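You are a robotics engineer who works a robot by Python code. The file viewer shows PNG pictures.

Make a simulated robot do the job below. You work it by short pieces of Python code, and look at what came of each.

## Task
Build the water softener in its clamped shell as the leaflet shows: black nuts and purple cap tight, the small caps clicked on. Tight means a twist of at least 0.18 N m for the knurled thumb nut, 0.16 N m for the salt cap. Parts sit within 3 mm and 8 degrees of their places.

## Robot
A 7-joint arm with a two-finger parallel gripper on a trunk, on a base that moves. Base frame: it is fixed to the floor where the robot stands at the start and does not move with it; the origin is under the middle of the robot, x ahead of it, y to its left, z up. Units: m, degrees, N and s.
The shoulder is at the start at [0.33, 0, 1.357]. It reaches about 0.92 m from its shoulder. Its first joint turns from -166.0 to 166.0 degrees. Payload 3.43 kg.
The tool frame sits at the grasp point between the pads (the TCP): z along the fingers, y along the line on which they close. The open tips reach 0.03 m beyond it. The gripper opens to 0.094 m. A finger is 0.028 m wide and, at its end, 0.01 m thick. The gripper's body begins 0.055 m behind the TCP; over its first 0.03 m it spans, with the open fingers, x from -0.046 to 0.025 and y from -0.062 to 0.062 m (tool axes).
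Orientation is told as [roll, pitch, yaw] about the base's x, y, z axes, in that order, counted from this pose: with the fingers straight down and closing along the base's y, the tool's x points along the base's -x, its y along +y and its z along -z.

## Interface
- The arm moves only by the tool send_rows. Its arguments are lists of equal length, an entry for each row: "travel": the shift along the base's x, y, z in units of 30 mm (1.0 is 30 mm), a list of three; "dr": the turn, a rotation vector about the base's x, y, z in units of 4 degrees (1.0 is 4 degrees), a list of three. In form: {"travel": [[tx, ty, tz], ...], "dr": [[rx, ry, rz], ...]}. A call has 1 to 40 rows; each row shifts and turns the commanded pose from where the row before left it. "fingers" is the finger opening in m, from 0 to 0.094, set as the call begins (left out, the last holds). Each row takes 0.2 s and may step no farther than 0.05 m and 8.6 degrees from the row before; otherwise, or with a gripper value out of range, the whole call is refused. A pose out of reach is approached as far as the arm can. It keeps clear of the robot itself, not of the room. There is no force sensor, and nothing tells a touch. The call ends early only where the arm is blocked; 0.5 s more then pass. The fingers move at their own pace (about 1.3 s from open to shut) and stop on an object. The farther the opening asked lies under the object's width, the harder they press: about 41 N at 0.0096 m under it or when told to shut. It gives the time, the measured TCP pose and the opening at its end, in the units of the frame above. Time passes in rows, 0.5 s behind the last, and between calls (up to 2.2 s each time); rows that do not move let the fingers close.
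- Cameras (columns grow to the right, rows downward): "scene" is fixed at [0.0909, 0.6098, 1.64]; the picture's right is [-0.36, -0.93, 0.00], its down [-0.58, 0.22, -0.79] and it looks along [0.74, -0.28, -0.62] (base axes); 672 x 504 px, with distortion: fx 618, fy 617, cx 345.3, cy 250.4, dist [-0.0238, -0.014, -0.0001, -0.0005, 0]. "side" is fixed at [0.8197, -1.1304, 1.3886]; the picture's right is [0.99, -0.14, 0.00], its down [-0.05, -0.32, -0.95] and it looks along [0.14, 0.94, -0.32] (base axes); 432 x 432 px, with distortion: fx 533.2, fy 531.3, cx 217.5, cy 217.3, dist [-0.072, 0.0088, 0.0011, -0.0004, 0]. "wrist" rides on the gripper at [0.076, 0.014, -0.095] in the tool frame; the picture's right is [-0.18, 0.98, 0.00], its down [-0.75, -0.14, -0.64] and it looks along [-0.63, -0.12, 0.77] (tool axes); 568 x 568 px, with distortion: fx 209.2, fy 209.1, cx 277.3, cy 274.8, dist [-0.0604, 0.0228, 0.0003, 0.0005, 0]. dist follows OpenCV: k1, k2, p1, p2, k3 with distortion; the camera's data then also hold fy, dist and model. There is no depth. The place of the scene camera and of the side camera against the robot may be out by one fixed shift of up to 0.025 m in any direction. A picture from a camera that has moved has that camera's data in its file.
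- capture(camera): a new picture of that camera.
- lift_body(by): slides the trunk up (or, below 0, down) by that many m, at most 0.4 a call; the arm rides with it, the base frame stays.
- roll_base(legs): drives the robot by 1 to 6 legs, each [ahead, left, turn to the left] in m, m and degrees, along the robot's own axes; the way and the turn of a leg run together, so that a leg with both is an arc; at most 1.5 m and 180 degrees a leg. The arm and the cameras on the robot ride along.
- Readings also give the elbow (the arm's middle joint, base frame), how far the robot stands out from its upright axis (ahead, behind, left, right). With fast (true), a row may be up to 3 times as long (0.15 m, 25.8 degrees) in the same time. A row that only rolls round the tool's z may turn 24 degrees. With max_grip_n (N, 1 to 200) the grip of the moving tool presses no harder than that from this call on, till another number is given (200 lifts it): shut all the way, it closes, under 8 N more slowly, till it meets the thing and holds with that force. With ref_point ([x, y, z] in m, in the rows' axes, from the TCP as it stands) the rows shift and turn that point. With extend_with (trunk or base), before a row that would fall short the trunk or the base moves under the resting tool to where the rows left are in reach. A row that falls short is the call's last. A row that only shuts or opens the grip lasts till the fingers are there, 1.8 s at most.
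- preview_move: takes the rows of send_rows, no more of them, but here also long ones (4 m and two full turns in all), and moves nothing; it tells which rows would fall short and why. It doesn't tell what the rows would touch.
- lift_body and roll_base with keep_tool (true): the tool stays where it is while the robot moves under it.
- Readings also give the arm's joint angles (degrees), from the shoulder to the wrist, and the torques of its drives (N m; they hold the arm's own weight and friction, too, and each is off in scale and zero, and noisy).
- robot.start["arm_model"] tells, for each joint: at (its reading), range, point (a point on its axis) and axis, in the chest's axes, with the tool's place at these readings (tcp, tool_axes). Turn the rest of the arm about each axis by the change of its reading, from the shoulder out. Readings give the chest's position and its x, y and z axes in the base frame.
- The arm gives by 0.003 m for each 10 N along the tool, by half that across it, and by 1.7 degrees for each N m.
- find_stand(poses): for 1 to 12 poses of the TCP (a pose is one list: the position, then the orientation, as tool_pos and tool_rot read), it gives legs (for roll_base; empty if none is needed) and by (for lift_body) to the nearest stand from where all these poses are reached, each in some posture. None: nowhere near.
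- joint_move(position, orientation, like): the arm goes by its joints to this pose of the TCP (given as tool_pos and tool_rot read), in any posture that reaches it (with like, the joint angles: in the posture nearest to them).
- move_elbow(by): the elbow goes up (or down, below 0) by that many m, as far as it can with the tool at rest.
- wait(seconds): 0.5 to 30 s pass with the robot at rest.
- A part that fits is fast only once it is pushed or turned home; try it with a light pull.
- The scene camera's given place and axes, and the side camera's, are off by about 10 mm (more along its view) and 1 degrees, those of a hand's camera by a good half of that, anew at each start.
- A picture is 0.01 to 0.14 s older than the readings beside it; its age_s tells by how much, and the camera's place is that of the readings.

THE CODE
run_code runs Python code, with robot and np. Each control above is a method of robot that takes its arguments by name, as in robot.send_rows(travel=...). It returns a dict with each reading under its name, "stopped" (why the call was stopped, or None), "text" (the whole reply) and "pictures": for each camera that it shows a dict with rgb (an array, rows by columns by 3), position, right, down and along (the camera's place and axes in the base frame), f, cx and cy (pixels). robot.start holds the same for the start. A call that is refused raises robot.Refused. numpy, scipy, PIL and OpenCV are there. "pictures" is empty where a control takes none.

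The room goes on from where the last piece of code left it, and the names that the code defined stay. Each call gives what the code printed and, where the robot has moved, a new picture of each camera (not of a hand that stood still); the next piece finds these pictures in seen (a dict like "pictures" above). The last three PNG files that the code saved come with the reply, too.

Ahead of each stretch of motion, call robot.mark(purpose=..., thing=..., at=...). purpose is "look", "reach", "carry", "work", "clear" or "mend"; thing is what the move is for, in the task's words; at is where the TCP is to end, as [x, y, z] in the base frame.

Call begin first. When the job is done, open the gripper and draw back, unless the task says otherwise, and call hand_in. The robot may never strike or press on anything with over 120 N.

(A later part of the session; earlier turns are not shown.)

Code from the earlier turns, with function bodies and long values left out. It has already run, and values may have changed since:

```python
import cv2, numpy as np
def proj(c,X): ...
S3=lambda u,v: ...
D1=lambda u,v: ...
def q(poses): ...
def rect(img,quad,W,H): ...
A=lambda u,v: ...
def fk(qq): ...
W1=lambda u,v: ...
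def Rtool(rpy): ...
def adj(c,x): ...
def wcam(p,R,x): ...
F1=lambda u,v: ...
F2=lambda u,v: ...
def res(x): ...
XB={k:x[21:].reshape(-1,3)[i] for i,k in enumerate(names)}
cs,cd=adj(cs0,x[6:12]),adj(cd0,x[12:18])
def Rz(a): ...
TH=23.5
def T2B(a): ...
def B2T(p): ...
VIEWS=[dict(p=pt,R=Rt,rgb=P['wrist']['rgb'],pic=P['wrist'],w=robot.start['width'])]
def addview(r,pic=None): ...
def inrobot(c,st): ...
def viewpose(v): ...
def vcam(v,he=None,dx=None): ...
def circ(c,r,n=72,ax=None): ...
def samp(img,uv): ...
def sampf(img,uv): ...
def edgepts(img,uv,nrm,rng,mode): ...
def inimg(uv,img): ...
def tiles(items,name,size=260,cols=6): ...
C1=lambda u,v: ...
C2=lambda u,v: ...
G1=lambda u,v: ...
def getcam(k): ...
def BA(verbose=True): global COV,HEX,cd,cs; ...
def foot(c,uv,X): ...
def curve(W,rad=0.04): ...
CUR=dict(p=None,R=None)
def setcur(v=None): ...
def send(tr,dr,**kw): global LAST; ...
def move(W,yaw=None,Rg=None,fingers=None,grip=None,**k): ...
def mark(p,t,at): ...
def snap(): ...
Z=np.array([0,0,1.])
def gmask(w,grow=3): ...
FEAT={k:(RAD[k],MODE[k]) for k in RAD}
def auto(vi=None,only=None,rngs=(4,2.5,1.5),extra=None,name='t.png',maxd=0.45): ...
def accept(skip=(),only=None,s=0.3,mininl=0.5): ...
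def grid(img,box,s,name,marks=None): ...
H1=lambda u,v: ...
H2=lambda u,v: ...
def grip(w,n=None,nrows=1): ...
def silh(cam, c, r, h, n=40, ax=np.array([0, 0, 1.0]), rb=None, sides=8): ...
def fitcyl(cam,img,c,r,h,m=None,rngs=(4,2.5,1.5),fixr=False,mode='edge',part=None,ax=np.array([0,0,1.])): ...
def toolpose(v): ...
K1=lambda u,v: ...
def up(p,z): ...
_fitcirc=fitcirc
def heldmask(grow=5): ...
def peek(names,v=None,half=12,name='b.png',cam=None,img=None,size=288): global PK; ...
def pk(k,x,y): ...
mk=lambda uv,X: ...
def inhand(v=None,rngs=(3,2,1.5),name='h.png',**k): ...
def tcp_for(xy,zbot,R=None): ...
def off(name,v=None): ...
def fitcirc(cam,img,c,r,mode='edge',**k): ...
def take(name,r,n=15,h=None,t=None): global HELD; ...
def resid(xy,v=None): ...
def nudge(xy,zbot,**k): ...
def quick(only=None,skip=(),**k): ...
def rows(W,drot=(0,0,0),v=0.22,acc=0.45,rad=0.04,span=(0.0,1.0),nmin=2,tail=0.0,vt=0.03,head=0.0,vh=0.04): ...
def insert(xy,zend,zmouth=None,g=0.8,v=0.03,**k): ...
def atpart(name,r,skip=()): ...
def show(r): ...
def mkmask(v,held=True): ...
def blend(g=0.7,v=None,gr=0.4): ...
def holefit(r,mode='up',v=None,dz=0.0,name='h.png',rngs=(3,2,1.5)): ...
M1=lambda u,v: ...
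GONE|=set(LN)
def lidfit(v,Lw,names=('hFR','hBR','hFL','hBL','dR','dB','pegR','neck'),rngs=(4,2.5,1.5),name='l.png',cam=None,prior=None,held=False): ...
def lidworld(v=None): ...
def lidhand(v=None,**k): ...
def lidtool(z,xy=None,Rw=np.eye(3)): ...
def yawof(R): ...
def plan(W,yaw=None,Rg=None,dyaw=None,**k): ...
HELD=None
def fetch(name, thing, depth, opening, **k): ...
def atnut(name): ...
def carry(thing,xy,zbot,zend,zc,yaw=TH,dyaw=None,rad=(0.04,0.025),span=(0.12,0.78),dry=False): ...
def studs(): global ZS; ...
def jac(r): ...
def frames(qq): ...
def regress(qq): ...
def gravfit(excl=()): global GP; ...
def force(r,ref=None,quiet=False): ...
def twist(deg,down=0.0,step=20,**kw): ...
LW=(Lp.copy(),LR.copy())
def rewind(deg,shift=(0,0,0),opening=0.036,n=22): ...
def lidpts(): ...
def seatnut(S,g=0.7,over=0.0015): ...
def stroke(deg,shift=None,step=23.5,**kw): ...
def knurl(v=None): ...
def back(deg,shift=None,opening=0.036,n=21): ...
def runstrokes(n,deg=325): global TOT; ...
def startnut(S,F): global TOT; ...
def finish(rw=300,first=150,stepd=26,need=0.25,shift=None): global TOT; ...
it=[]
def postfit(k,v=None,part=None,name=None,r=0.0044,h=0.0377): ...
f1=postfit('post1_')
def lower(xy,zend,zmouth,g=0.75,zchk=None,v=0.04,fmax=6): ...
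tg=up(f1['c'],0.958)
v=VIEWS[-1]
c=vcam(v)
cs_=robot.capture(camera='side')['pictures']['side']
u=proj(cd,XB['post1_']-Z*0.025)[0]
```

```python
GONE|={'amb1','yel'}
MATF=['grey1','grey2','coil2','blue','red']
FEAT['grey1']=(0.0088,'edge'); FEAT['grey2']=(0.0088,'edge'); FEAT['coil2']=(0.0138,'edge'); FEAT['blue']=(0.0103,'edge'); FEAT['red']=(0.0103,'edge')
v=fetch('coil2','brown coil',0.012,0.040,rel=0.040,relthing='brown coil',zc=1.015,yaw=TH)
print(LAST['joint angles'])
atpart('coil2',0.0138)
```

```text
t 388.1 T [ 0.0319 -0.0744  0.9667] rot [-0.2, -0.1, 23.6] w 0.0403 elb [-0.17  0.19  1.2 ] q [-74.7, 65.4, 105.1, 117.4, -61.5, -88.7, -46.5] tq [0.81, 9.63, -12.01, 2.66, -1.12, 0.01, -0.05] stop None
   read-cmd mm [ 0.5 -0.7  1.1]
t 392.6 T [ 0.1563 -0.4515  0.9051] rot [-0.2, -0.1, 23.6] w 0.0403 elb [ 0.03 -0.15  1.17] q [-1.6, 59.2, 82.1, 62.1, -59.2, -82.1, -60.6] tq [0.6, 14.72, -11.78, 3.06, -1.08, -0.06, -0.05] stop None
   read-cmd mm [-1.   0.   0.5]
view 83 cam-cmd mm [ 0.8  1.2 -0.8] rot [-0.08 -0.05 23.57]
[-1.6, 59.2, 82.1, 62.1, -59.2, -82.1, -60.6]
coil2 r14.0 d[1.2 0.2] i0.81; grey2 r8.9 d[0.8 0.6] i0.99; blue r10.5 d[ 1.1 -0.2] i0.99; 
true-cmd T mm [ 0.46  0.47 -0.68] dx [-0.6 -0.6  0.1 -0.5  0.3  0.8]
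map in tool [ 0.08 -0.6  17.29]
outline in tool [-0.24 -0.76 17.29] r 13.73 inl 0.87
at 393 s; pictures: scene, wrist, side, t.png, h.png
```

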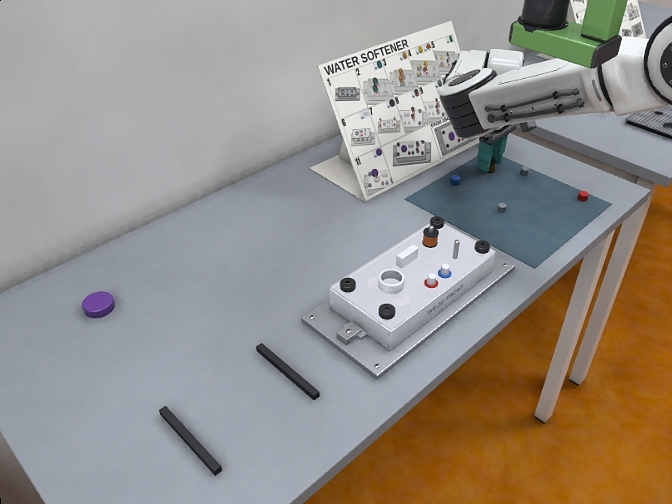

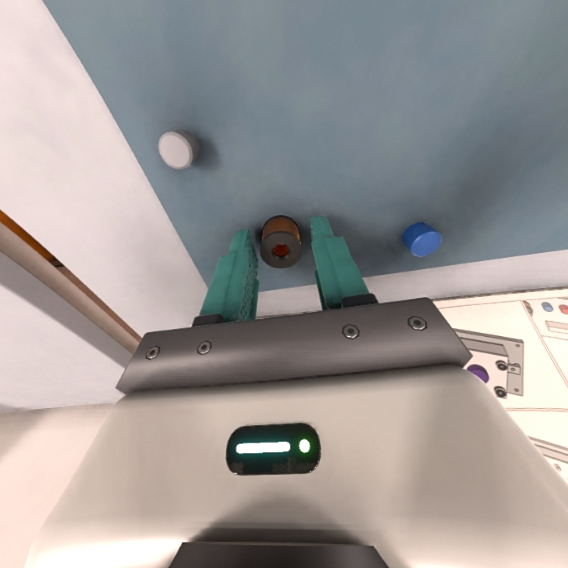

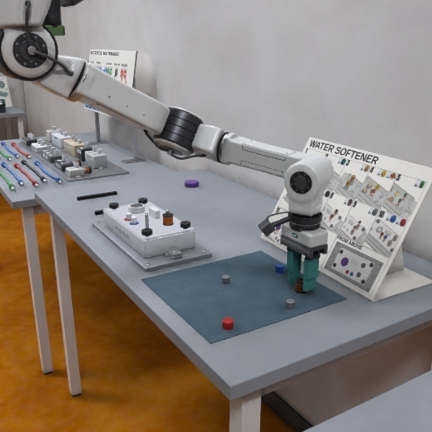

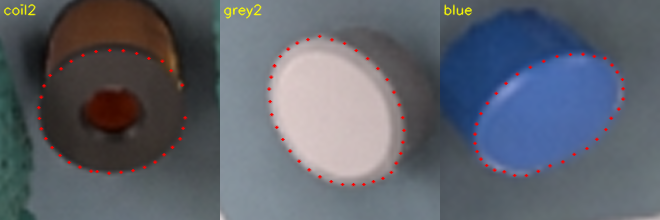

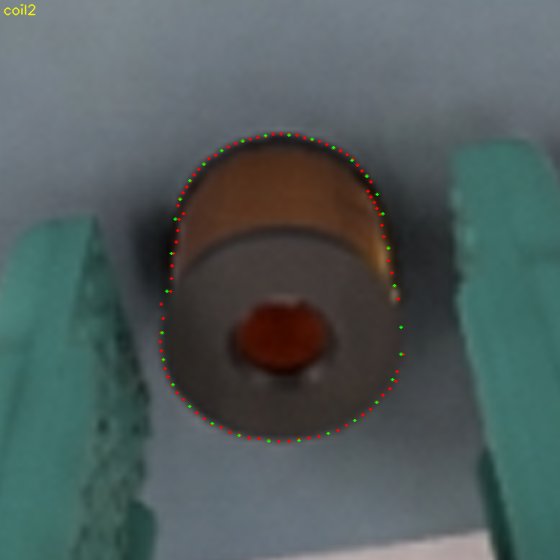

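```python
take('coil2',0.0138,n=15,t=[-0.0003,0.0,0.0175]); HELD['t'][1]=0.0004
v=snap(); t=inhand(name=None); HELD['t'][:2]=t[:2]
tg=XB['post2_']+Rz(TH)@np.array([-0.0001,-0.0003,0])
carry('brown coil',tg,0.9625,0.9203,0.982)
v=snap(); print(LAST['joint angles'])
t=inhand(); HELD['t'][:2]=t[:2]
f2=postfit('post2_'); off('post2_')
c=vcam(v)
tiles([('post2',v['rgb'],proj(c,XB['post2_']-Z*0.025)[0],16,[f2['e'],f2['mod'][::3]])],'a.png',size=480)
```

```text
t 394.3 T [ 0.1582 -0.4519  0.9032] rot [-0.1, 0.0, 23.6] w 0.0277 elb [ 0.03 -0.15  1.17] q [-1.5, 59.2, 82.0, 62.0, -59.2, -82.1, -60.6] tq [0.8, 14.71, -11.4, 2.94, -1.12, -0.01, 0.01] stop None
   read-cmd mm [ 0.9  0.4 -1.4]
{'t': array([-0.0003, -0.0001,  0.0175]), 'r': 0.0138, 'h': np.float64(0.026792307189732356)}
view 84 cam-cmd mm [ 0.6  0.7 -0.9] rot [-0.05  0.05 23.58]
in hand [-0.43  0.52 17.5 ] r 13.79 inl 0.95
t 398.7 T [-0.027  -0.0713  1.006 ] rot [-0.1, 0.1, 23.6] w 0.0277 elb [-0.2   0.21  1.21] q [-80.9, 68.7, 105.8, 130.4, -63.9, -92.4, -52.0] tq [0.19, 9.24, -11.55, 2.74, -1.28, 0.01, -0.09] stop None
   read-cmd mm [-0.9  1.1 -0.8]
view 85 cam-cmd mm [-1.4  1.1 -1.3] rot [ 0.04  0.11 23.67]
[-80.9, 68.7, 105.8, 130.4, -63.9, -92.4, -52.0]
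in hand [-0.46  0.53 17.5 ] r 13.70 inl 1.00
post2_ seen - map mm [-1.11  0.5   0.  ] r 4.17 inl 1.00 n 42
part bottom - post2_ mm [-1.04  1.29  3.16]
at 399 s; pictures: scene, wrist, side, h.png, a.png
```

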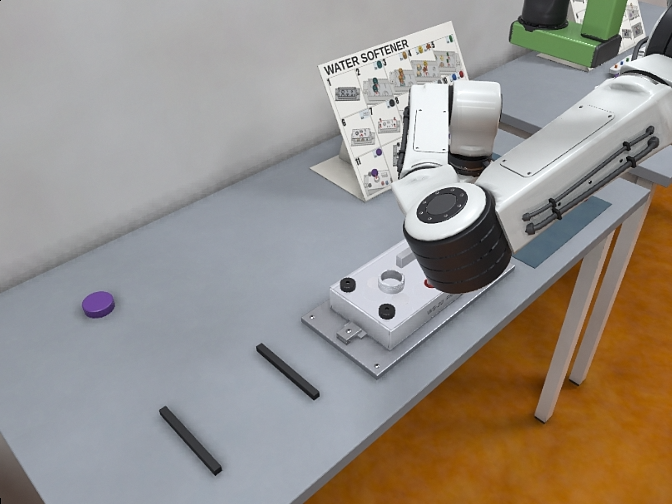

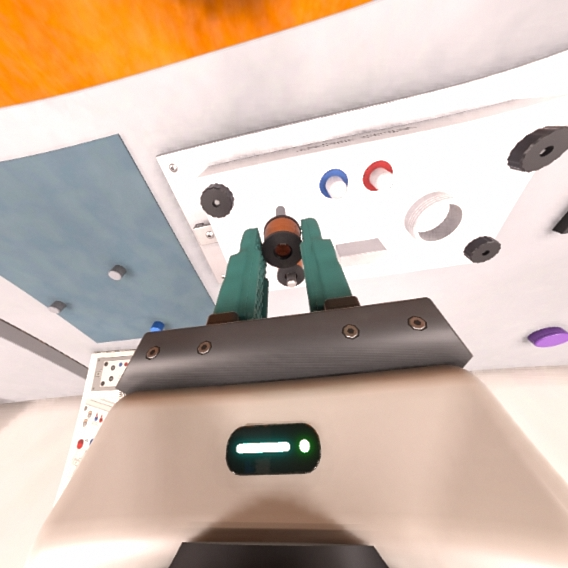

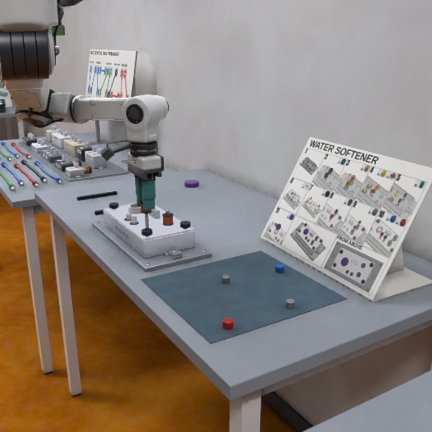

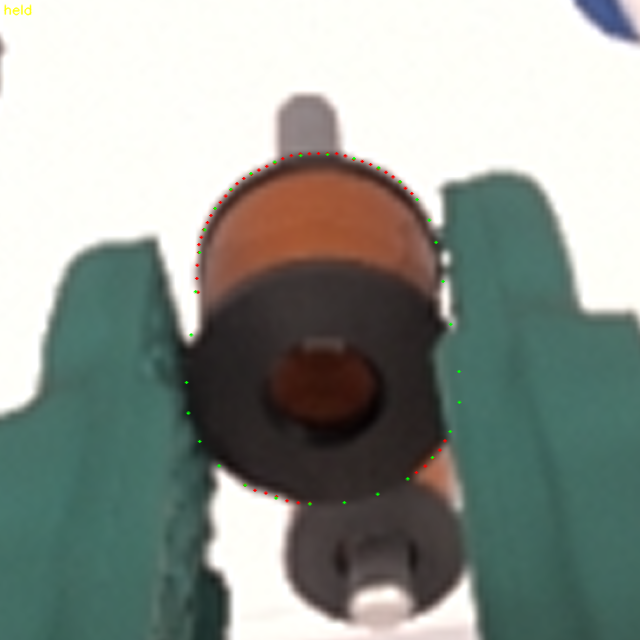

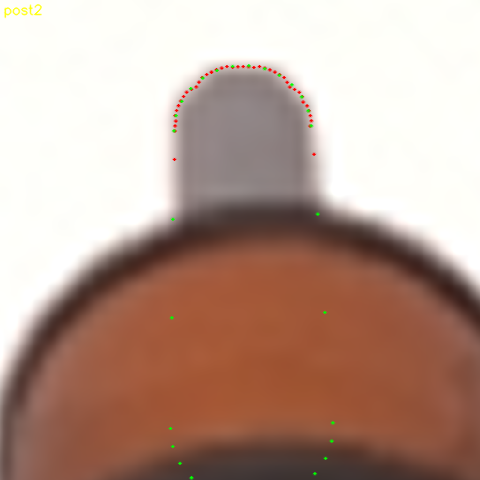

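```python
tg=up(f2['c'],0.958)+Rz(TH)@np.array([0.0002,0,0])
ok=lower(tg,0.9203,0.958,g=0.7)
v=snap(); inhand(); off('post2_')
```

```text
hand pushes with N (a,l,z) [0.2 0.1 1.9]  twist -0.04
t 400.0 T [-0.0273 -0.0705  0.9981] rot [-0.1, 0.0, 23.6] w 0.0277 elb [-0.21  0.21  1.21] q [-81.2, 68.1, 107.0, 129.7, -62.7, -91.6, -51.6] tq [-0.41, 9.25, -11.33, 3.32, -1.15, 0.12, 0.04] stop None
   read-cmd mm [-0.5  1.4  0.8]
   hand pushes with N (a,l,z) [ 0.8 -0.   1.7]  twist 0.09
t 401.6 T [-0.0275 -0.0712  0.9661] rot [-0.1, 0.0, 23.6] w 0.0277 elb [-0.21  0.2   1.19] q [-81.8, 66.1, 110.9, 127.1, -58.8, -89.1, -50.2] tq [0.07, 8.83, -10.89, 3.87, -1.06, -0.02, 0.07] stop None
   read-cmd mm [-0.4  0.6  1.5]
   hand pushes with N (a,l,z) [0.4 0.4 0.8]  twist 0.12
view 86 cam-cmd mm [ 1.8 -0.1  1.9] rot [-0.07  0.09 23.55]
in hand [-0.53  0.49 17.5 ] r 13.65 inl 1.00
part bottom - post2_ mm [  0.69  -0.42 -35.79]
at 402 s; pictures: scene, wrist, side, h.png
```

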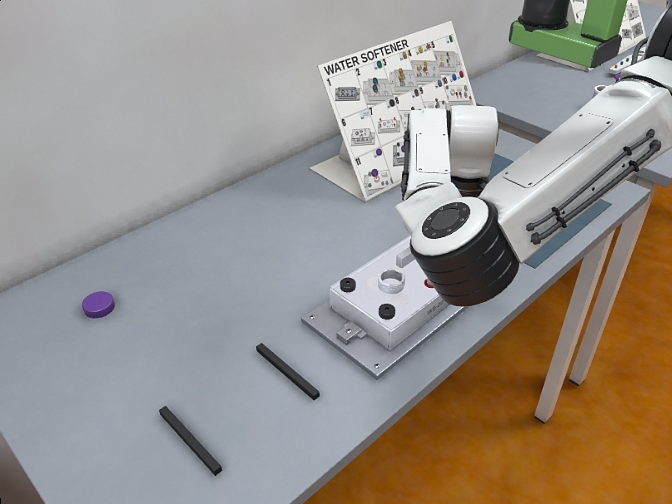

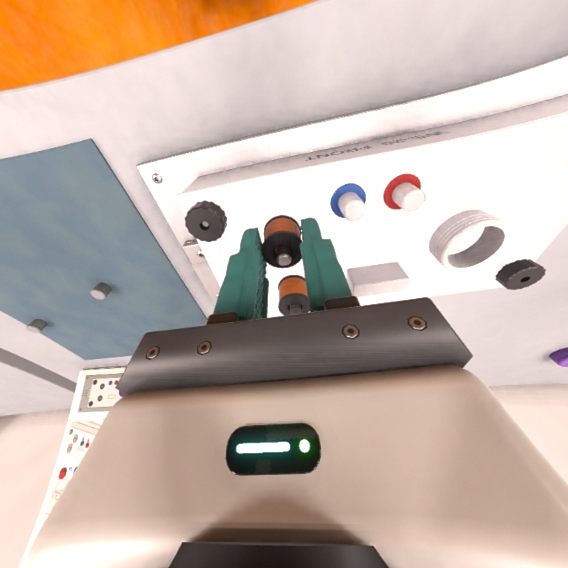

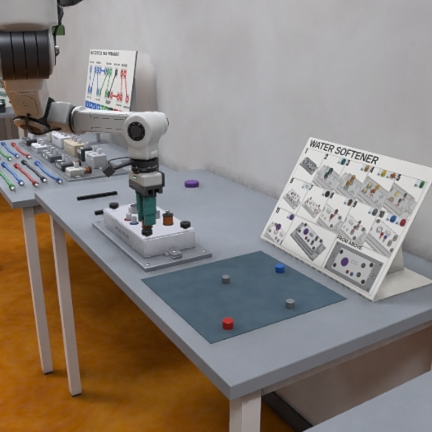

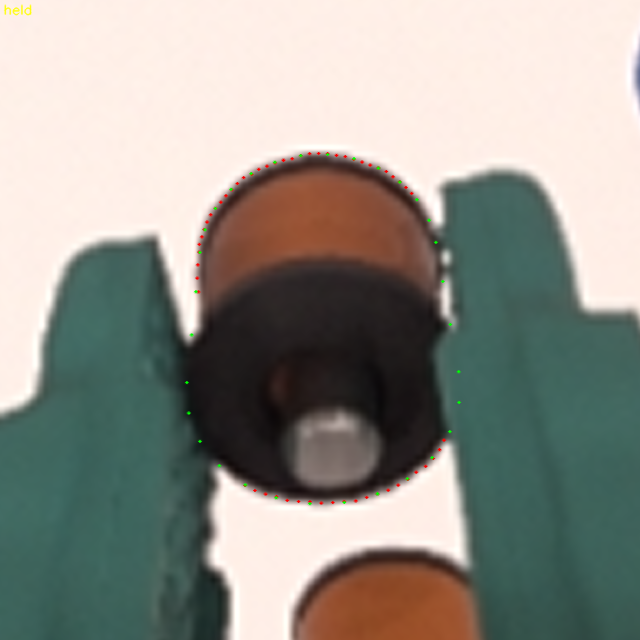

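```python
MATF=['grey1','grey2','blue','red']
v=fetch('grey1','grey cap',0.0105,0.037,rel=0.037,relthing='brown coil',zc=1.015,yaw=TH)
print(LAST['joint angles'])
atpart('grey1',0.0088)
```

```text
t 402.4 T [-0.0274 -0.0711  0.9656] rot [-0.1, 0.0, 23.6] w 0.0374 elb [-0.21  0.2   1.19] q [-81.8, 66.1, 110.9, 127.0, -58.8, -89.0, -50.1] tq [0.63, 8.88, -11.32, 4.27, -1.22, 0.01, -0.11] stop None
   read-cmd mm [-0.3  0.8  1. ]
t 406.5 T [ 0.0414 -0.3345  0.8955] rot [-0.1, 0.1, 23.6] w 0.0374 elb [-0.02 -0.01  1.13] q [-30.0, 53.2, 98.7, 99.1, -52.4, -88.5, -72.6] tq [-0.29, 9.53, -12.02, 3.77, -1.04, 0.05, 0.04] stop None
   read-cmd mm [ 0.5 -1.2  0.6]
view 87 cam-cmd mm [ 0.9 -0.6  0.5] rot [ 0.    0.08 23.66]
[-30.0, 53.2, 98.7, 99.1, -52.4, -88.5, -72.6]
grey1 r8.9 d[-0.6  0.3] i0.83; grey2 r9.3 d[-1.   0.5] i0.75; 
true-cmd T mm [ 0.9  -1.12  0.78] dx [ 0.4 -0.1  0.2 -0.  -0.1 -0. ]
map in tool [ 0.88  1.15 20.32]
outline in tool [ 0.59  1.12 20.32] r 8.86 inl 0.84
at 406 s; pictures: scene, wrist, side, t.png, h.png
```

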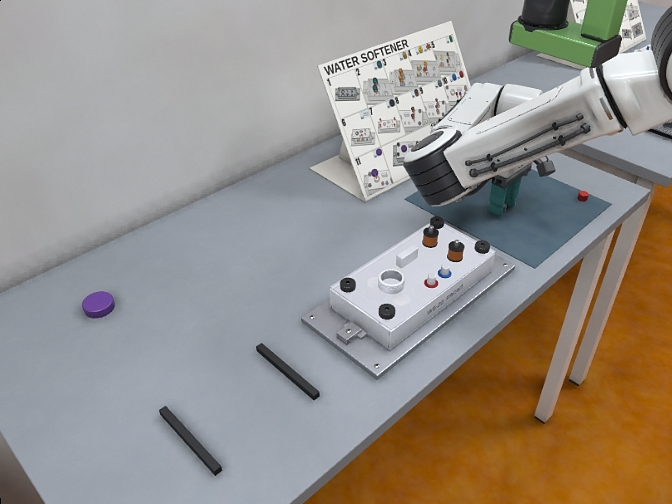

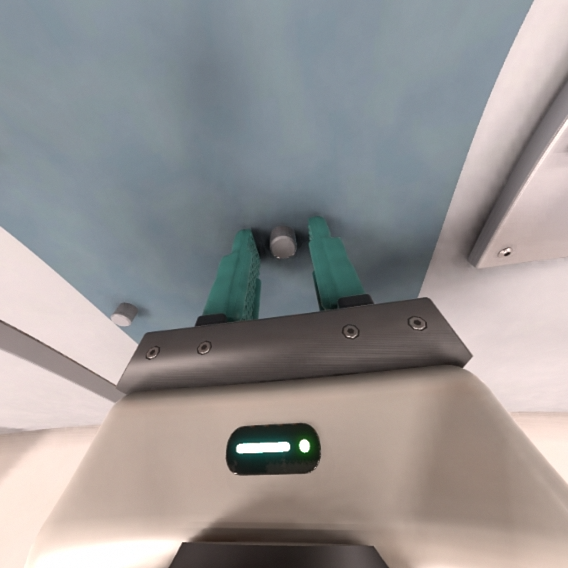

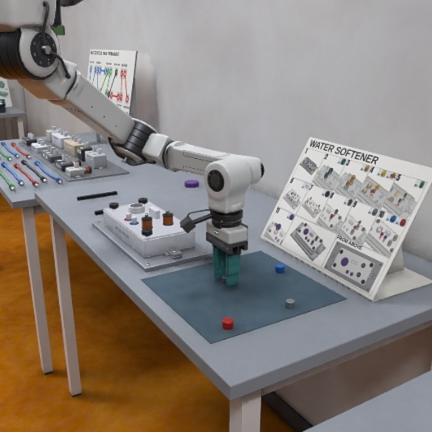

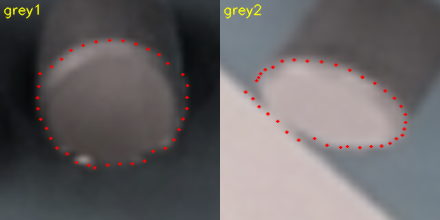

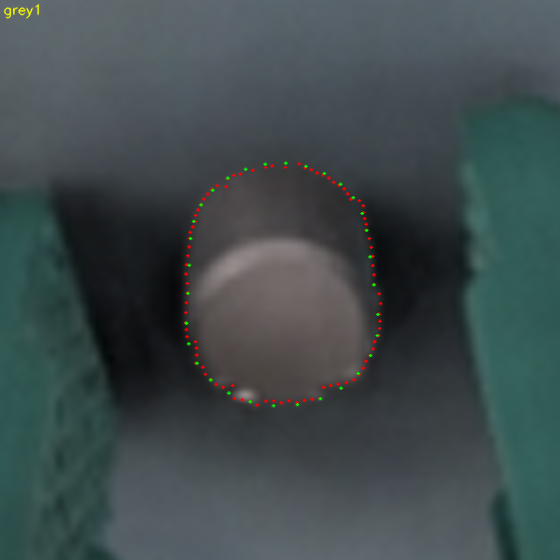

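```python
take('grey1',0.0088,n=30,t=[0.0006,0.0,0.0203]); HELD['t'][1]=0.0004
v=snap(); t=inhand(name='a.png'); HELD['t'][:2]=t[:2]
tg=XB['post1_']+Rz(TH)@np.array([0.0003,-0.0001,0])
carry('grey cap',tg,0.968,0.9485,0.986)
v=snap(); print(LAST['joint angles']); force(LAST)
t=inhand(); HELD['t'][:2]=t[:2]
off('post1_'); c=vcam(v)
it=[]
for k in ['post1_','post2_']:
    X=XB[k]; it.append((k,v['rgb'],proj(c,X-Z*0.015)[0],32,[proj(c,circ(up(X,0.948),0.0044,24)),proj(c,circ(X,0.0044,24)),proj(c,circ(up(X,0.948),0.0138,40)),proj(c,circ(up(X,0.9203),0.0138,40))]))
    it.append((k,v['rgb'],proj(c,X-Z*0.015)[0],32,[]))
tiles(it,'b.png',size=520,cols=2)
```

```text
t 408.5 T [ 0.042  -0.3329  0.8959] rot [-0.5, -0.1, 23.5] w 0.0169 elb [-0.02 -0.01  1.13] q [-30.5, 53.2, 98.8, 99.6, -52.2, -88.3, -72.6] tq [0.74, 10.41, -11.84, 4.23, -1.13, -0.06, -0.04] stop None
   read-cmd mm [0.4 0.4 1. ]
{'t': array([ 0.0006, -0.0001,  0.0203]), 'r': 0.0088, 'h': np.float64(0.015529386432152403)}
view 88 cam-cmd mm [ 0.7 -1.1  2. ] rot [-0.43 -0.03 23.49]
in hand [ 0.94  0.28 20.3 ] r 8.46 inl 0.97
t 412.2 T [ 0.0342 -0.074   1.005 ] rot [-0.3, -0.2, 23.4] w 0.0169 elb [-0.16  0.2   1.23] q [-72.9, 70.6, 102.4, 120.0, -67.1, -89.3, -49.5] tq [0.45, 10.49, -12.64, 2.22, -1.09, 0.02, -0.15] stop None
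   read-cmd mm [ 1.3 -0.2  1.2]
view 89 cam-cmd mm [ 0.5 -0.9  0.2] rot [-0.16 -0.09 23.58]
[-72.9, 70.6, 102.4, 120.0, -67.1, -89.3, -49.5]
   hand pushes with N (a,l,z) [0.5 0.2 0.2]  twist -0.1
in hand [ 0.98  0.65 20.3 ] r 8.74 inl 0.88
part bottom - post1_ mm [ 0.42 -0.84 10.18]
at 412 s; pictures: scene, wrist, side, a.png, h.png, b.png
```

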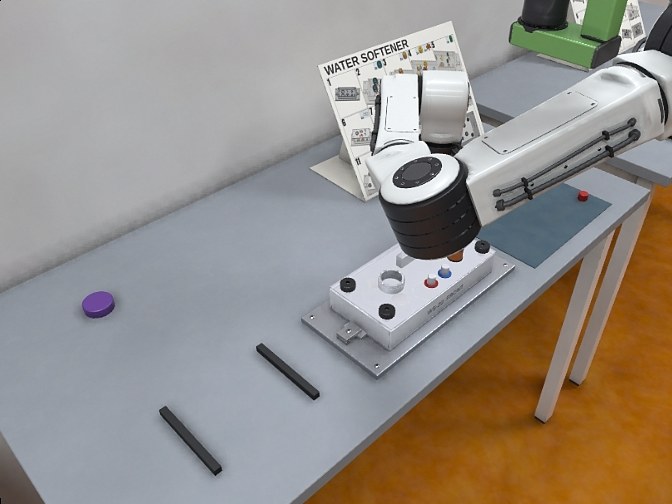

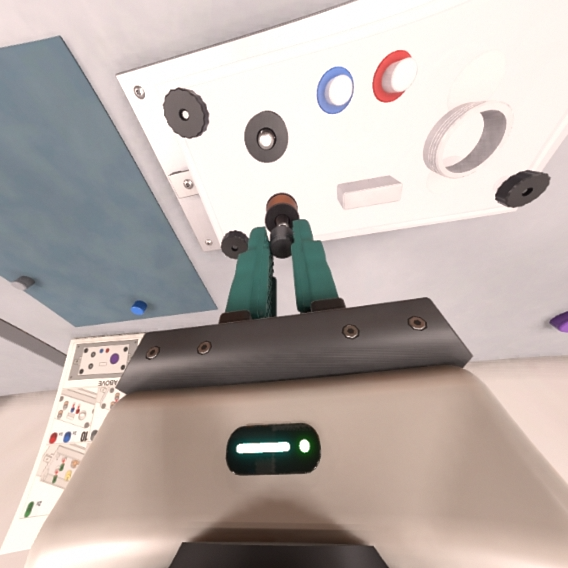

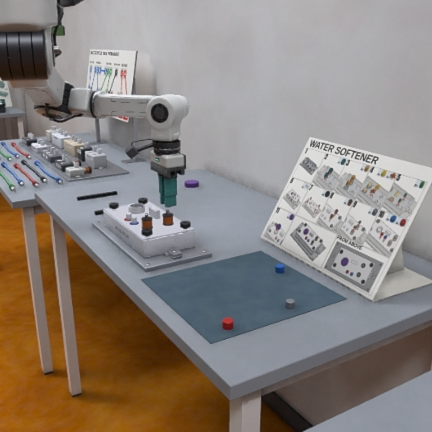

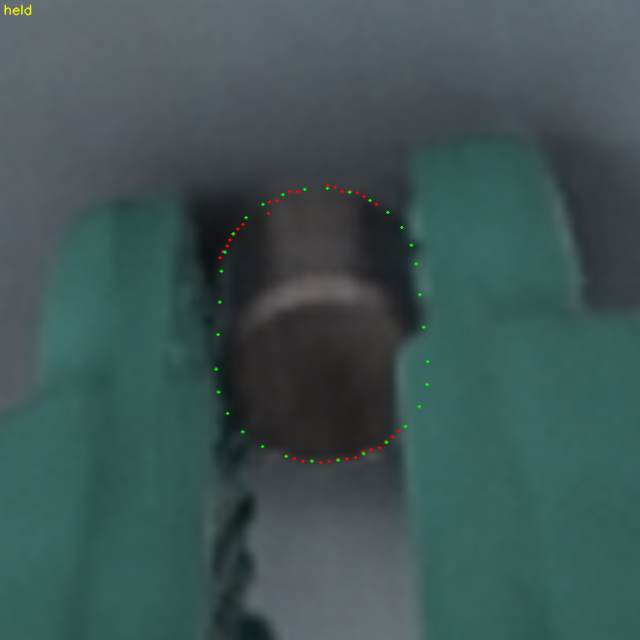

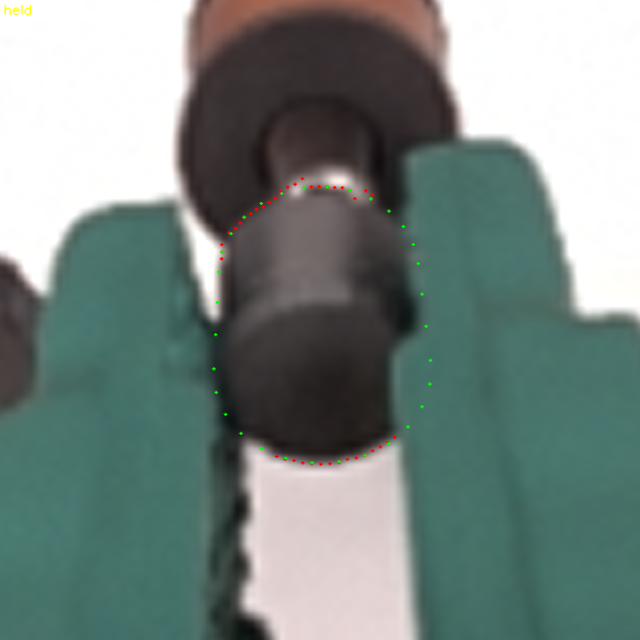

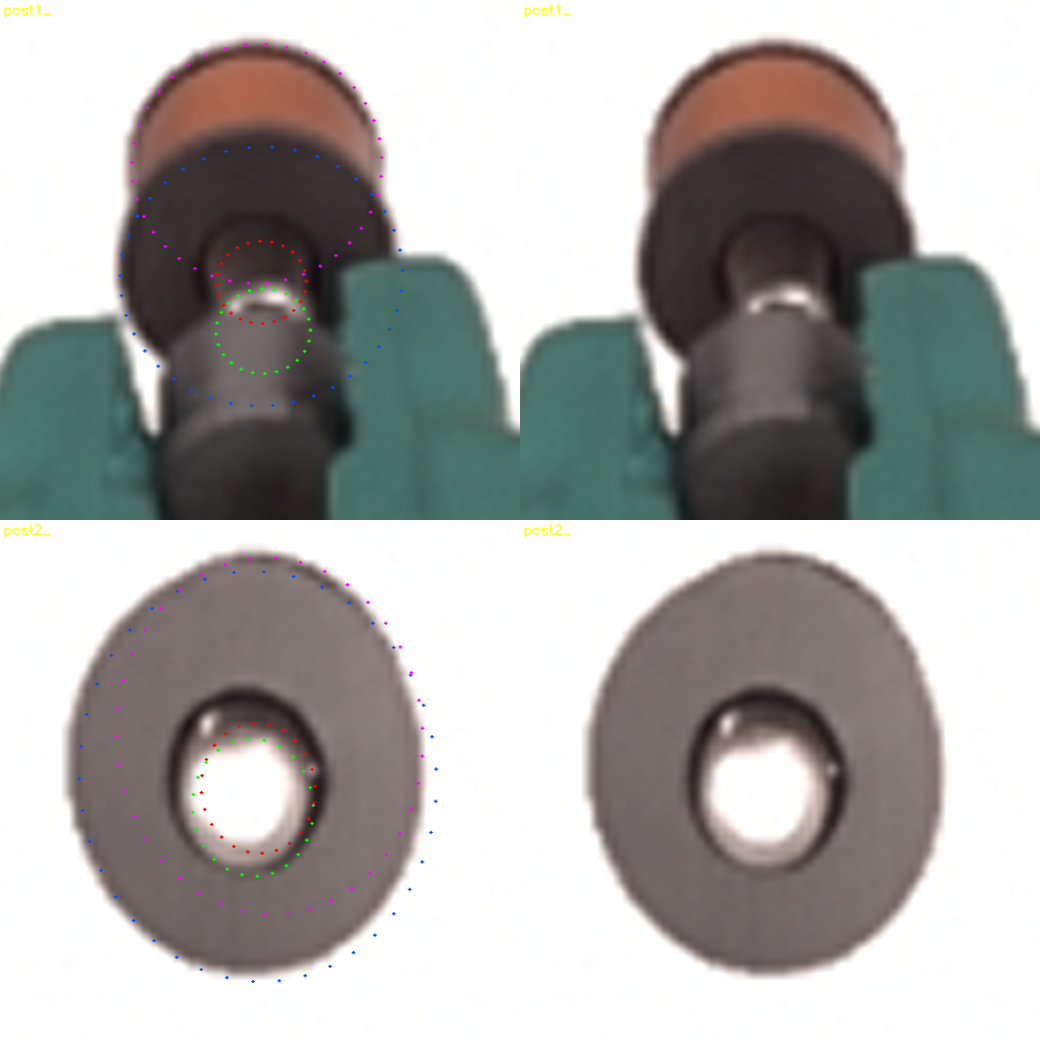

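```python
v=VIEWS[-1]; c=vcam(v); m=gmask(v['w'],4)|heldmask(4)
for k in ['post1_','post2_']:
    f=fitcyl(c,v['rgb'],up(XB[k],0.9471),0.0138,0.0268,m,rngs=(3,2,1.5)); print(k,'coil outline',np.round((f['c']-XB[k])@Rz(TH)*1000,2),'r %.2f inl %.2f n %d'%(f['r']*1000,f['inl'],len(f['e'])))
    for rr,md,zz in [(0.0058,'edge',0.9471),(0.0138,'edge',0.9471)]:
        g=_fitcirc(c,v['rgb'],up(XB[k],zz),rr,md,rngs=(3,2,1.5),mask=mkmask(v)); print('   circle',np.round((g['c']-XB[k])@Rz(TH)*1000,2),'r %.2f inl %.2f'%(g['r']*1000,g['inl']))
# where along the near side of the coil do the edges fall?
from scipy.ndimage import map_coordinates as mc
def prof(v,X,r,zs):
    c=vcam(v); d=c['C']-X; d[2]=0; d/=np.linalg.norm(d)
    P=np.array([up(X+d*r,z) for z in zs]); u=proj(c,P)
    return np.stack([mc(v['rgb'][...,i].astype(float),[u[:,1],u[:,0]],order=1) for i in range(3)],1)
zs=np.arange(-4,32,1)*0.001
A=prof(VIEWS[89],XB['post1_'],0.0138,0.9203+zs); B=prof(VIEWS[79],XB['coil1'],0.0138,0.8598+zs)
for z,a,b in zip(zs,A,B): print(int(round(z*1000)),a.round(),b.round())
L2=lidfit(v,LW,names=('dR','dB','pegB'),held=True,prior=np.array([.003]*3+[.001]*3),name=None)
peek(['scFR','scBR','clR','plFR','SFR','hdA_','hdB_','hdC_','hdD_','post2_'],half=12)
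```

```text
post1_ coil outline [ -0.32  -0.27 -10.95] r 13.80 inl 0.95 n 60
   circle [ -1.82   0.23 -10.95] r 5.20 inl 0.49
   circle [ -1.7   -0.11 -10.95] r 13.62 inl 0.50
post2_ coil outline [ -0.54  -0.87 -10.89] r 13.81 inl 1.00 n 96
   circle [ -0.84  -0.79 -10.89] r 5.95 inl 0.67
   circle [ -0.6   -0.82 -10.89] r 13.86 inl 0.82
-4 [250. 248. 248.] [80. 86. 89.]
-3 [236. 229. 228.] [79. 85. 88.]
-2 [223. 210. 208.] [78. 84. 87.]
-1 [184. 167. 164.] [73. 78. 81.]
0 [140. 118. 114.] [66. 70. 72.]
1 [108.  82.  76.] [44. 46. 47.]
2 [108.  75.  67.] [30. 30. 30.]
3 [108.  68.  58.] [30. 26. 25.]
4 [127.  81.  68.] [39. 30. 26.]
5 [150.  97.  80.] [51. 36. 30.]
6 [165. 106.  86.] [55. 36. 27.]
7 [168. 105.  84.] [59. 36. 24.]
8 [171. 104.  81.] [62. 36. 22.]
9 [172. 103.  79.] [64. 38. 22.]
10 [172. 102.  77.] [66. 39. 22.]
11 [172. 102.  77.] [68. 40. 23.]
12 [173. 103.  77.] [69. 41. 23.]
13 [173. 102.  76.] [69. 41. 24.]
14 [172. 102.  76.] [71. 42. 24.]
15 [171. 101.  75.] [73. 44. 26.]
16 [171. 101.  76.] [74. 45. 26.]
17 [170. 101.  76.] [73. 45. 26.]
18 [167. 102.  78.] [74. 44. 26.]
19 [165. 102.  80.] [75. 45. 26.]
20 [154.  98.  80.] [76. 46. 27.]
21 [143.  94.  80.] [77. 48. 29.]
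22 [125.  85.  75.] [75. 49. 33.]
23 [106.  76.  69.] [66. 46. 34.]
24 [88. 65. 61.] [50. 37. 31.]
25 [70. 54. 53.] [40. 33. 31.]
26 [63. 49. 50.] [42. 37. 36.]
27 [56. 46. 48.] [49. 45. 43.]
28 [54. 45. 47.] [57. 52. 50.]
29 [52. 44. 46.] [58. 53. 50.]
30 [53. 46. 47.] [59. 52. 49.]
31 [54. 47. 48.] [58. 51. 48.]
lid from ['dR', 'dB', 'pegB'] rms px 0.28 shift [-1.49  0.1   1.29] turn [0.01 0.01 0.01]
at 412 s; pictures: b.png
```

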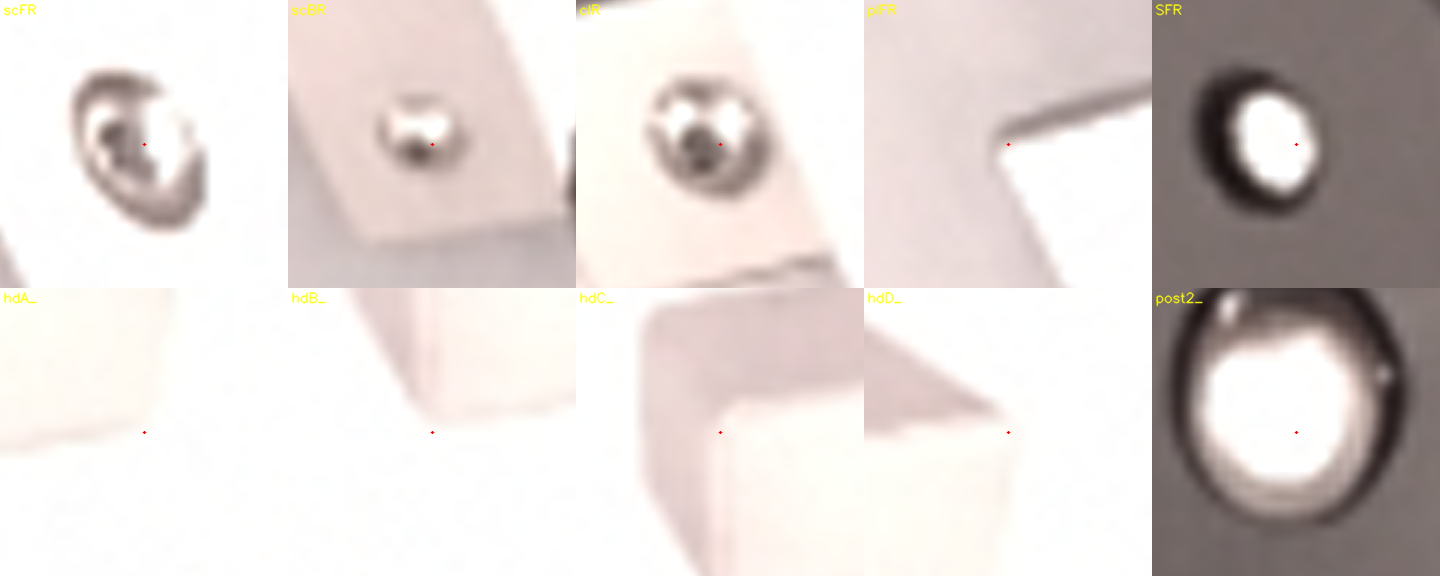

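```python
HELD['t'][:2]=[0.00095,0.0005]
tg=XB['post1_']+Rz(TH)@np.array([0.0,-0.00015,0])
ok=lower(tg,0.9535,0.958,g=0.7,zchk=0.9535)
v=snap(); inhand(); off('post1_')
def coilfit(k,v=None):
    v=v or VIEWS[-1]; c=vcam(v); m=gmask(v['w'],4)|heldmask(4)
    f=fitcyl(c,v['rgb'],up(XB[k],0.9471),0.0138,0.0268,m,rngs=(3,2,1.5)); print(k,'coil outline',np.round((f['c']-XB[k])@Rz(TH)*1000,2)[:2],'r %.2f inl %.2f n %d'%(f['r']*1000,f['inl'],len(f['e']))); return f
coilfit('post1_');coilfit('post2_');
```

```text
hand pushes with N (a,l,z) [0.5 0.2 0.2]  twist -0.1
t 414.1 T [ 0.0333 -0.0724  0.9913] rot [-0.2, -0.1, 23.4] w 0.0169 elb [-0.16  0.2   1.22] q [-73.3, 69.5, 103.9, 119.0, -65.6, -88.4, -48.7] tq [1.13, 9.79, -13.15, 2.06, -0.77, 0.26, -0.17] stop None
   read-cmd mm [0.  1.2 2. ]
   hand pushes with N (a,l,z) [ 2.2 -0.  -0.8]  twist -0.12
view 90 cam-cmd mm [1.  0.4 0.5] rot [-0.13  0.05 23.49]
in hand [ 0.81  0.36 20.3 ] r 8.58 inl 1.00
part bottom - post1_ mm [ 0.99 -0.21 -4.02]
post1_ coil outline [ 1.14 -0.34] r 13.95 inl 0.96 n 48
post2_ coil outline [ 0.77 -0.89] r 13.92 inl 1.00 n 96
at 414 s; pictures: scene, wrist, side, h.png
```

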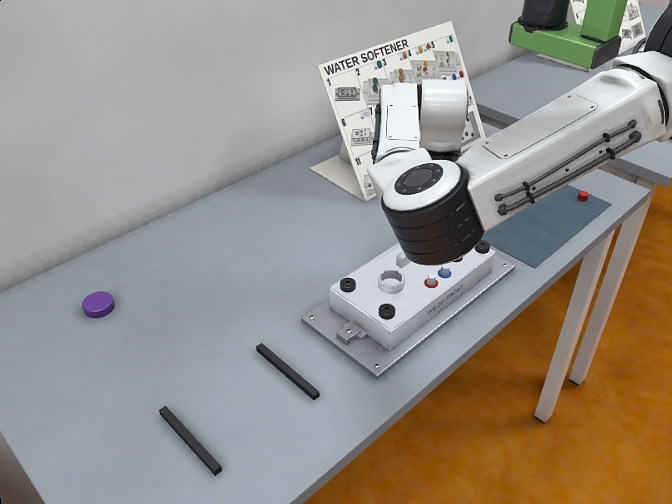

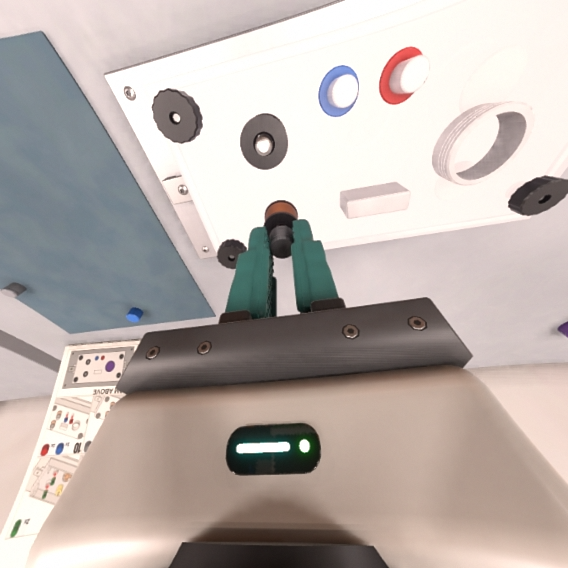

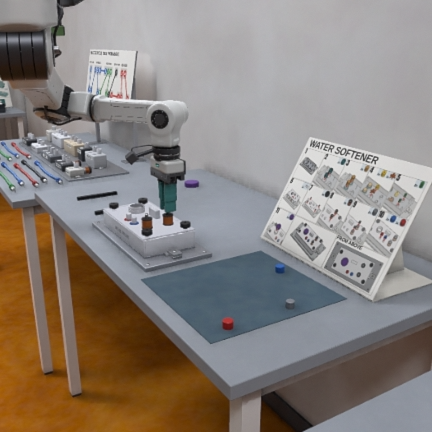

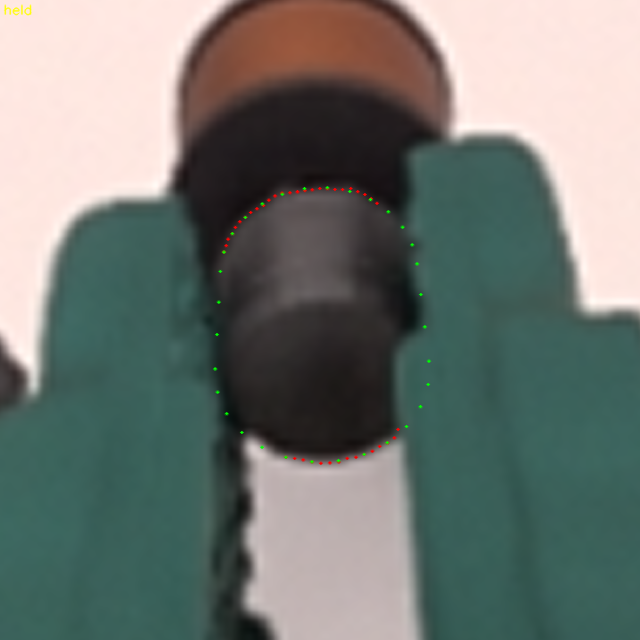

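```python
def zbot(r=None):
    r=r or LAST; return r['tool_pos'][2]-HELD['t'][2]-HELD['h']
def press(zb,v=0.015,thing=None):
    p=up(CUR['p'],zb+HELD['t'][2]+HELD['h'])
    if thing: mark('work',thing,p)
    r=move([p],v=v,acc=0.05); F,T=force(r); print('   cmd zbot %.4f read zbot %.4f'%(zb,zbot())); return F
F=press(0.9425,thing='grey cap')
v=snap(); inhand(); off('post1_'); coilfit('post1_'); coilfit('post2_');
```

```text
t 415.5 T [ 0.0321 -0.0723  0.9831] rot [0.0, 0.1, 23.4] w 0.0169 elb [-0.16  0.19  1.21] q [-73.3, 69.0, 104.7, 118.5, -64.7, -88.0, -48.5] tq [3.23, 7.67, -10.53, 1.49, 0.15, 1.32, -0.11] stop None
   read-cmd mm [-1.1  0.8  4.8]
   hand pushes with N (a,l,z) [  5.9  -3.7 -12.8]  twist -0.06
   cmd zbot 0.9425 read zbot 0.9473
view 91 cam-cmd mm [-0.9  0.8  5.2] rot [ 0.05  0.2  23.63]
in hand [ 0.77  0.29 20.3 ] r 8.51 inl 1.00
part bottom - post1_ mm [ -0.64   1.06 -10.35]
post1_ coil outline [0.46 0.77] r 14.00 inl 1.00 n 43
post2_ coil outline [-0.11  0.13] r 13.97 inl 1.00 n 96
at 416 s; pictures: scene, wrist, side, h.png
```

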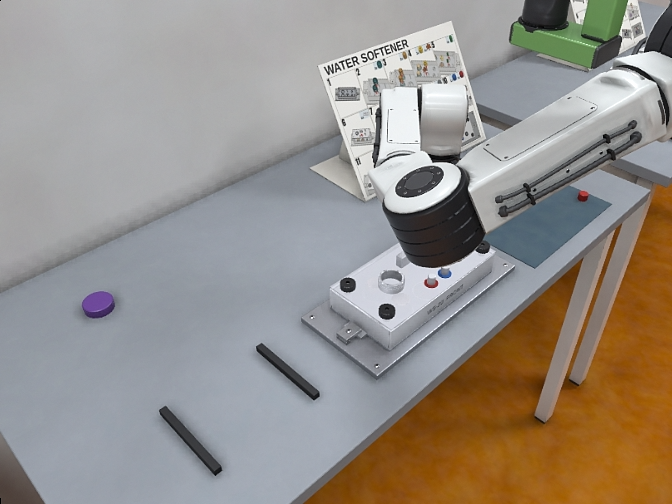

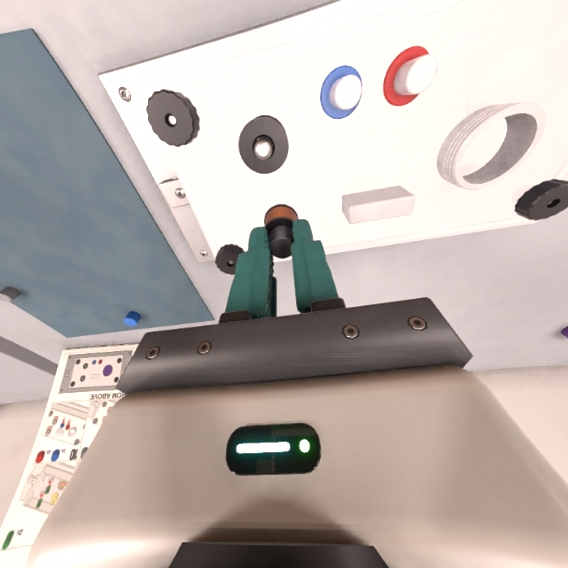

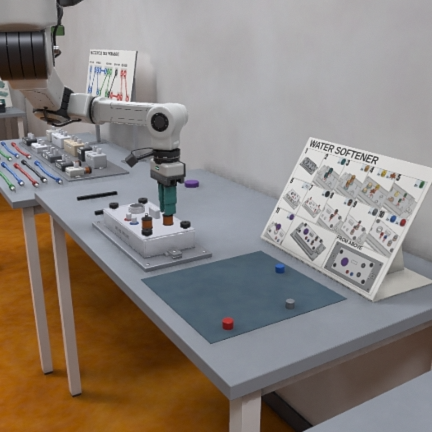

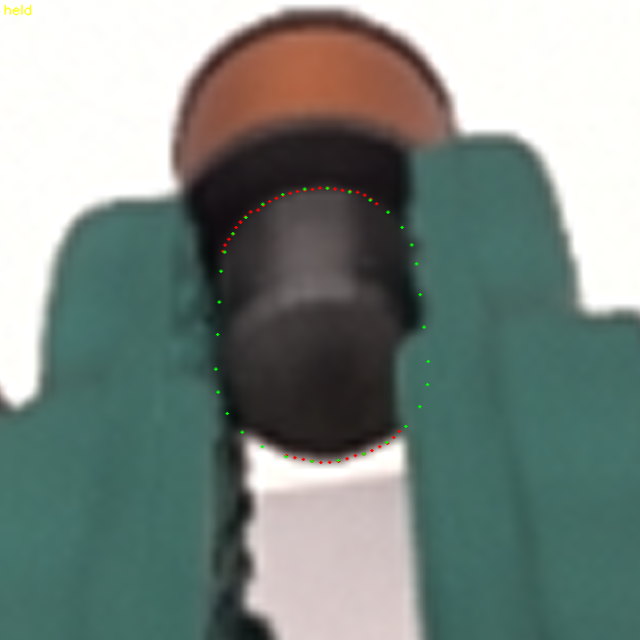

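```python
F=press(0.9380)
v=snap(); inhand(); off('post1_'); coilfit('post1_'); coilfit('post2_');
tiles([('91',VIEWS[91]['rgb'],np.array([282,232]),32,[]),('92',VIEWS[92]['rgb'],np.array([282,232]),32,[])],'h.png',size=560)
```

```text
t 416.4 T [ 0.0322 -0.0718  0.9813] rot [0.0, 0.1, 23.5] w 0.0173 elb [-0.16  0.19  1.22] q [-73.1, 69.3, 105.3, 118.1, -64.7, -87.1, -48.7] tq [2.75, 7.63, -6.46, 1.19, 0.34, 1.23, -0.15] stop None
   read-cmd mm [-1.2  1.3  7.5]
   hand pushes with N (a,l,z) [  4.   -4.5 -21.7]  twist -0.1
   cmd zbot 0.9380 read zbot 0.9455
view 92 cam-cmd mm [1.4 0.8 7.4] rot [-0.09  0.13 23.67]
in hand [ 0.06  0.06 20.3 ] r 8.73 inl 0.98
part bottom - post1_ mm [  1.49   0.04 -12.63]
post1_ coil outline [ 1.8  -0.22] r 13.93 inl 1.00 n 42
post2_ coil outline [ 1.37 -0.83] r 13.92 inl 1.00 n 96
at 416 s; pictures: scene, wrist, side, h.png
```

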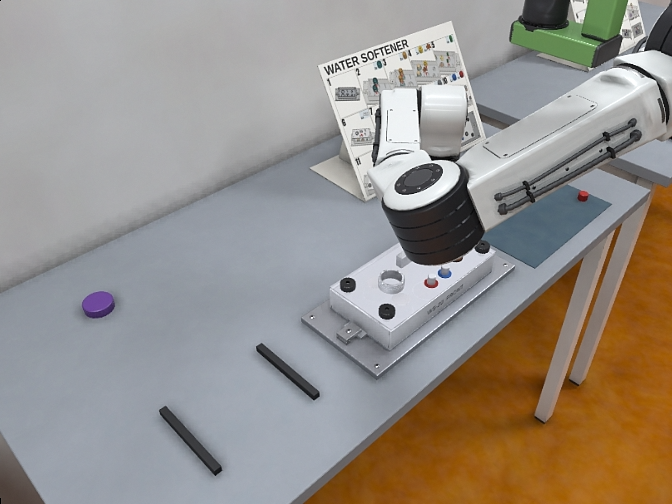

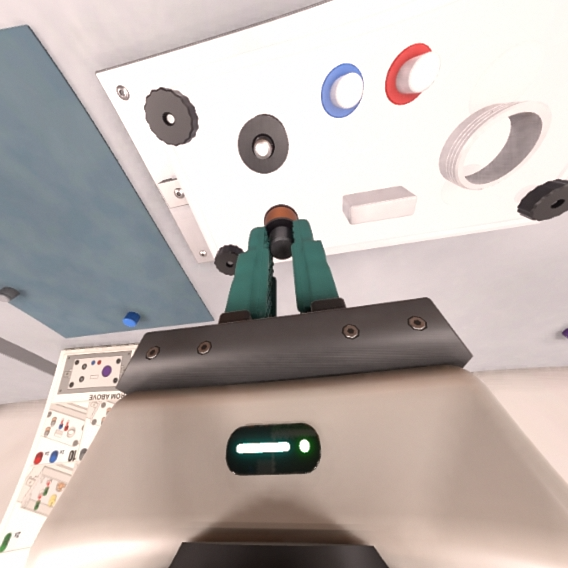

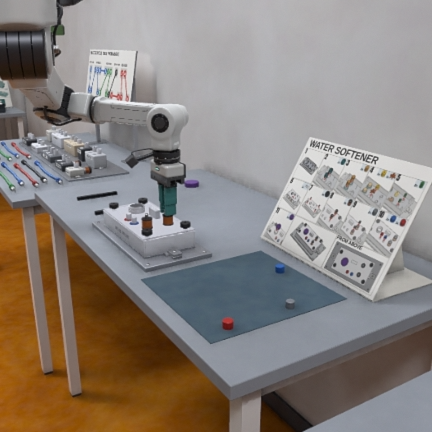

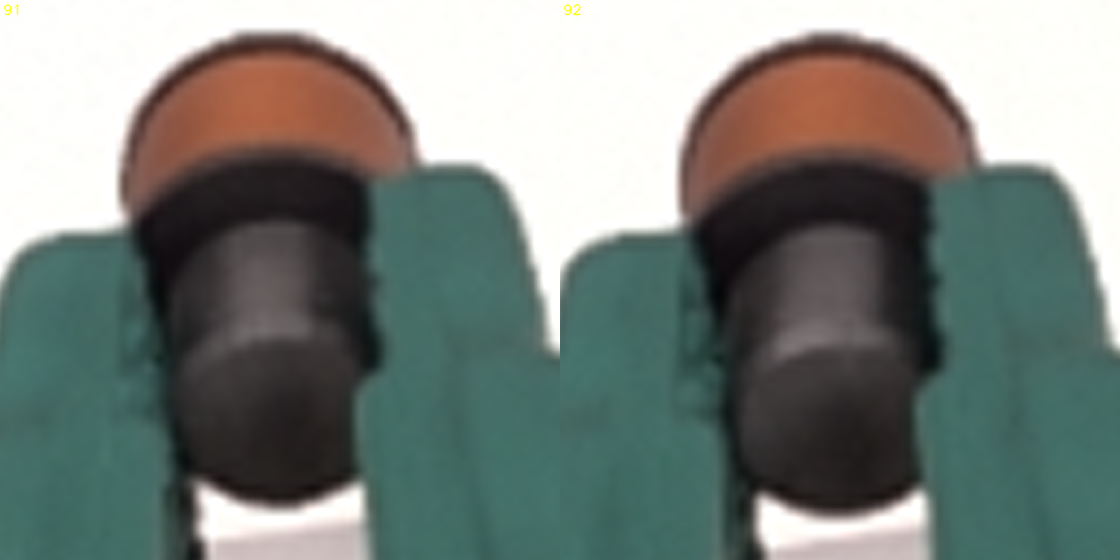

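```python
z0=LAST['tool_pos'][2]
r=move([up(CUR['p'],z0+0.0036)],v=0.02,acc=0.06); force(r)
v=snap(); inhand(name=None); off('post1_'); coilfit('post1_'); coilfit('post2_');
tiles([(str(i),VIEWS[i]['rgb'],np.array([282,232]),32,[]) for i in (91,92,93)],'h.png',size=480)
```

```text
t 417.7 T [ 0.0333 -0.072   0.9837] rot [0.0, 0.1, 23.5] w 0.0169 elb [-0.16  0.19  1.22] q [-73.0, 69.5, 104.9, 118.3, -65.1, -87.4, -48.8] tq [1.77, 9.62, -15.2, 3.36, -1.15, 0.72, -0.14] stop None
   read-cmd mm [-0.1  1.5 -1.2]
   hand pushes with N (a,l,z) [ 3.5 -2.   4.5]  twist -0.09
view 93 cam-cmd mm [ 1.2  1.5 -0.6] rot [-0.01  0.21 23.59]
in hand [ 0.02  0.16 20.3 ] r 8.73 inl 1.00
part bottom - post1_ mm [ 1.56  0.76 -9.56]
post1_ coil outline [1.29 1.01] r 13.98 inl 0.98 n 45
post2_ coil outline [0.78 0.41] r 13.97 inl 1.00 n 96
at 418 s; pictures: scene, wrist, side, h.png
```

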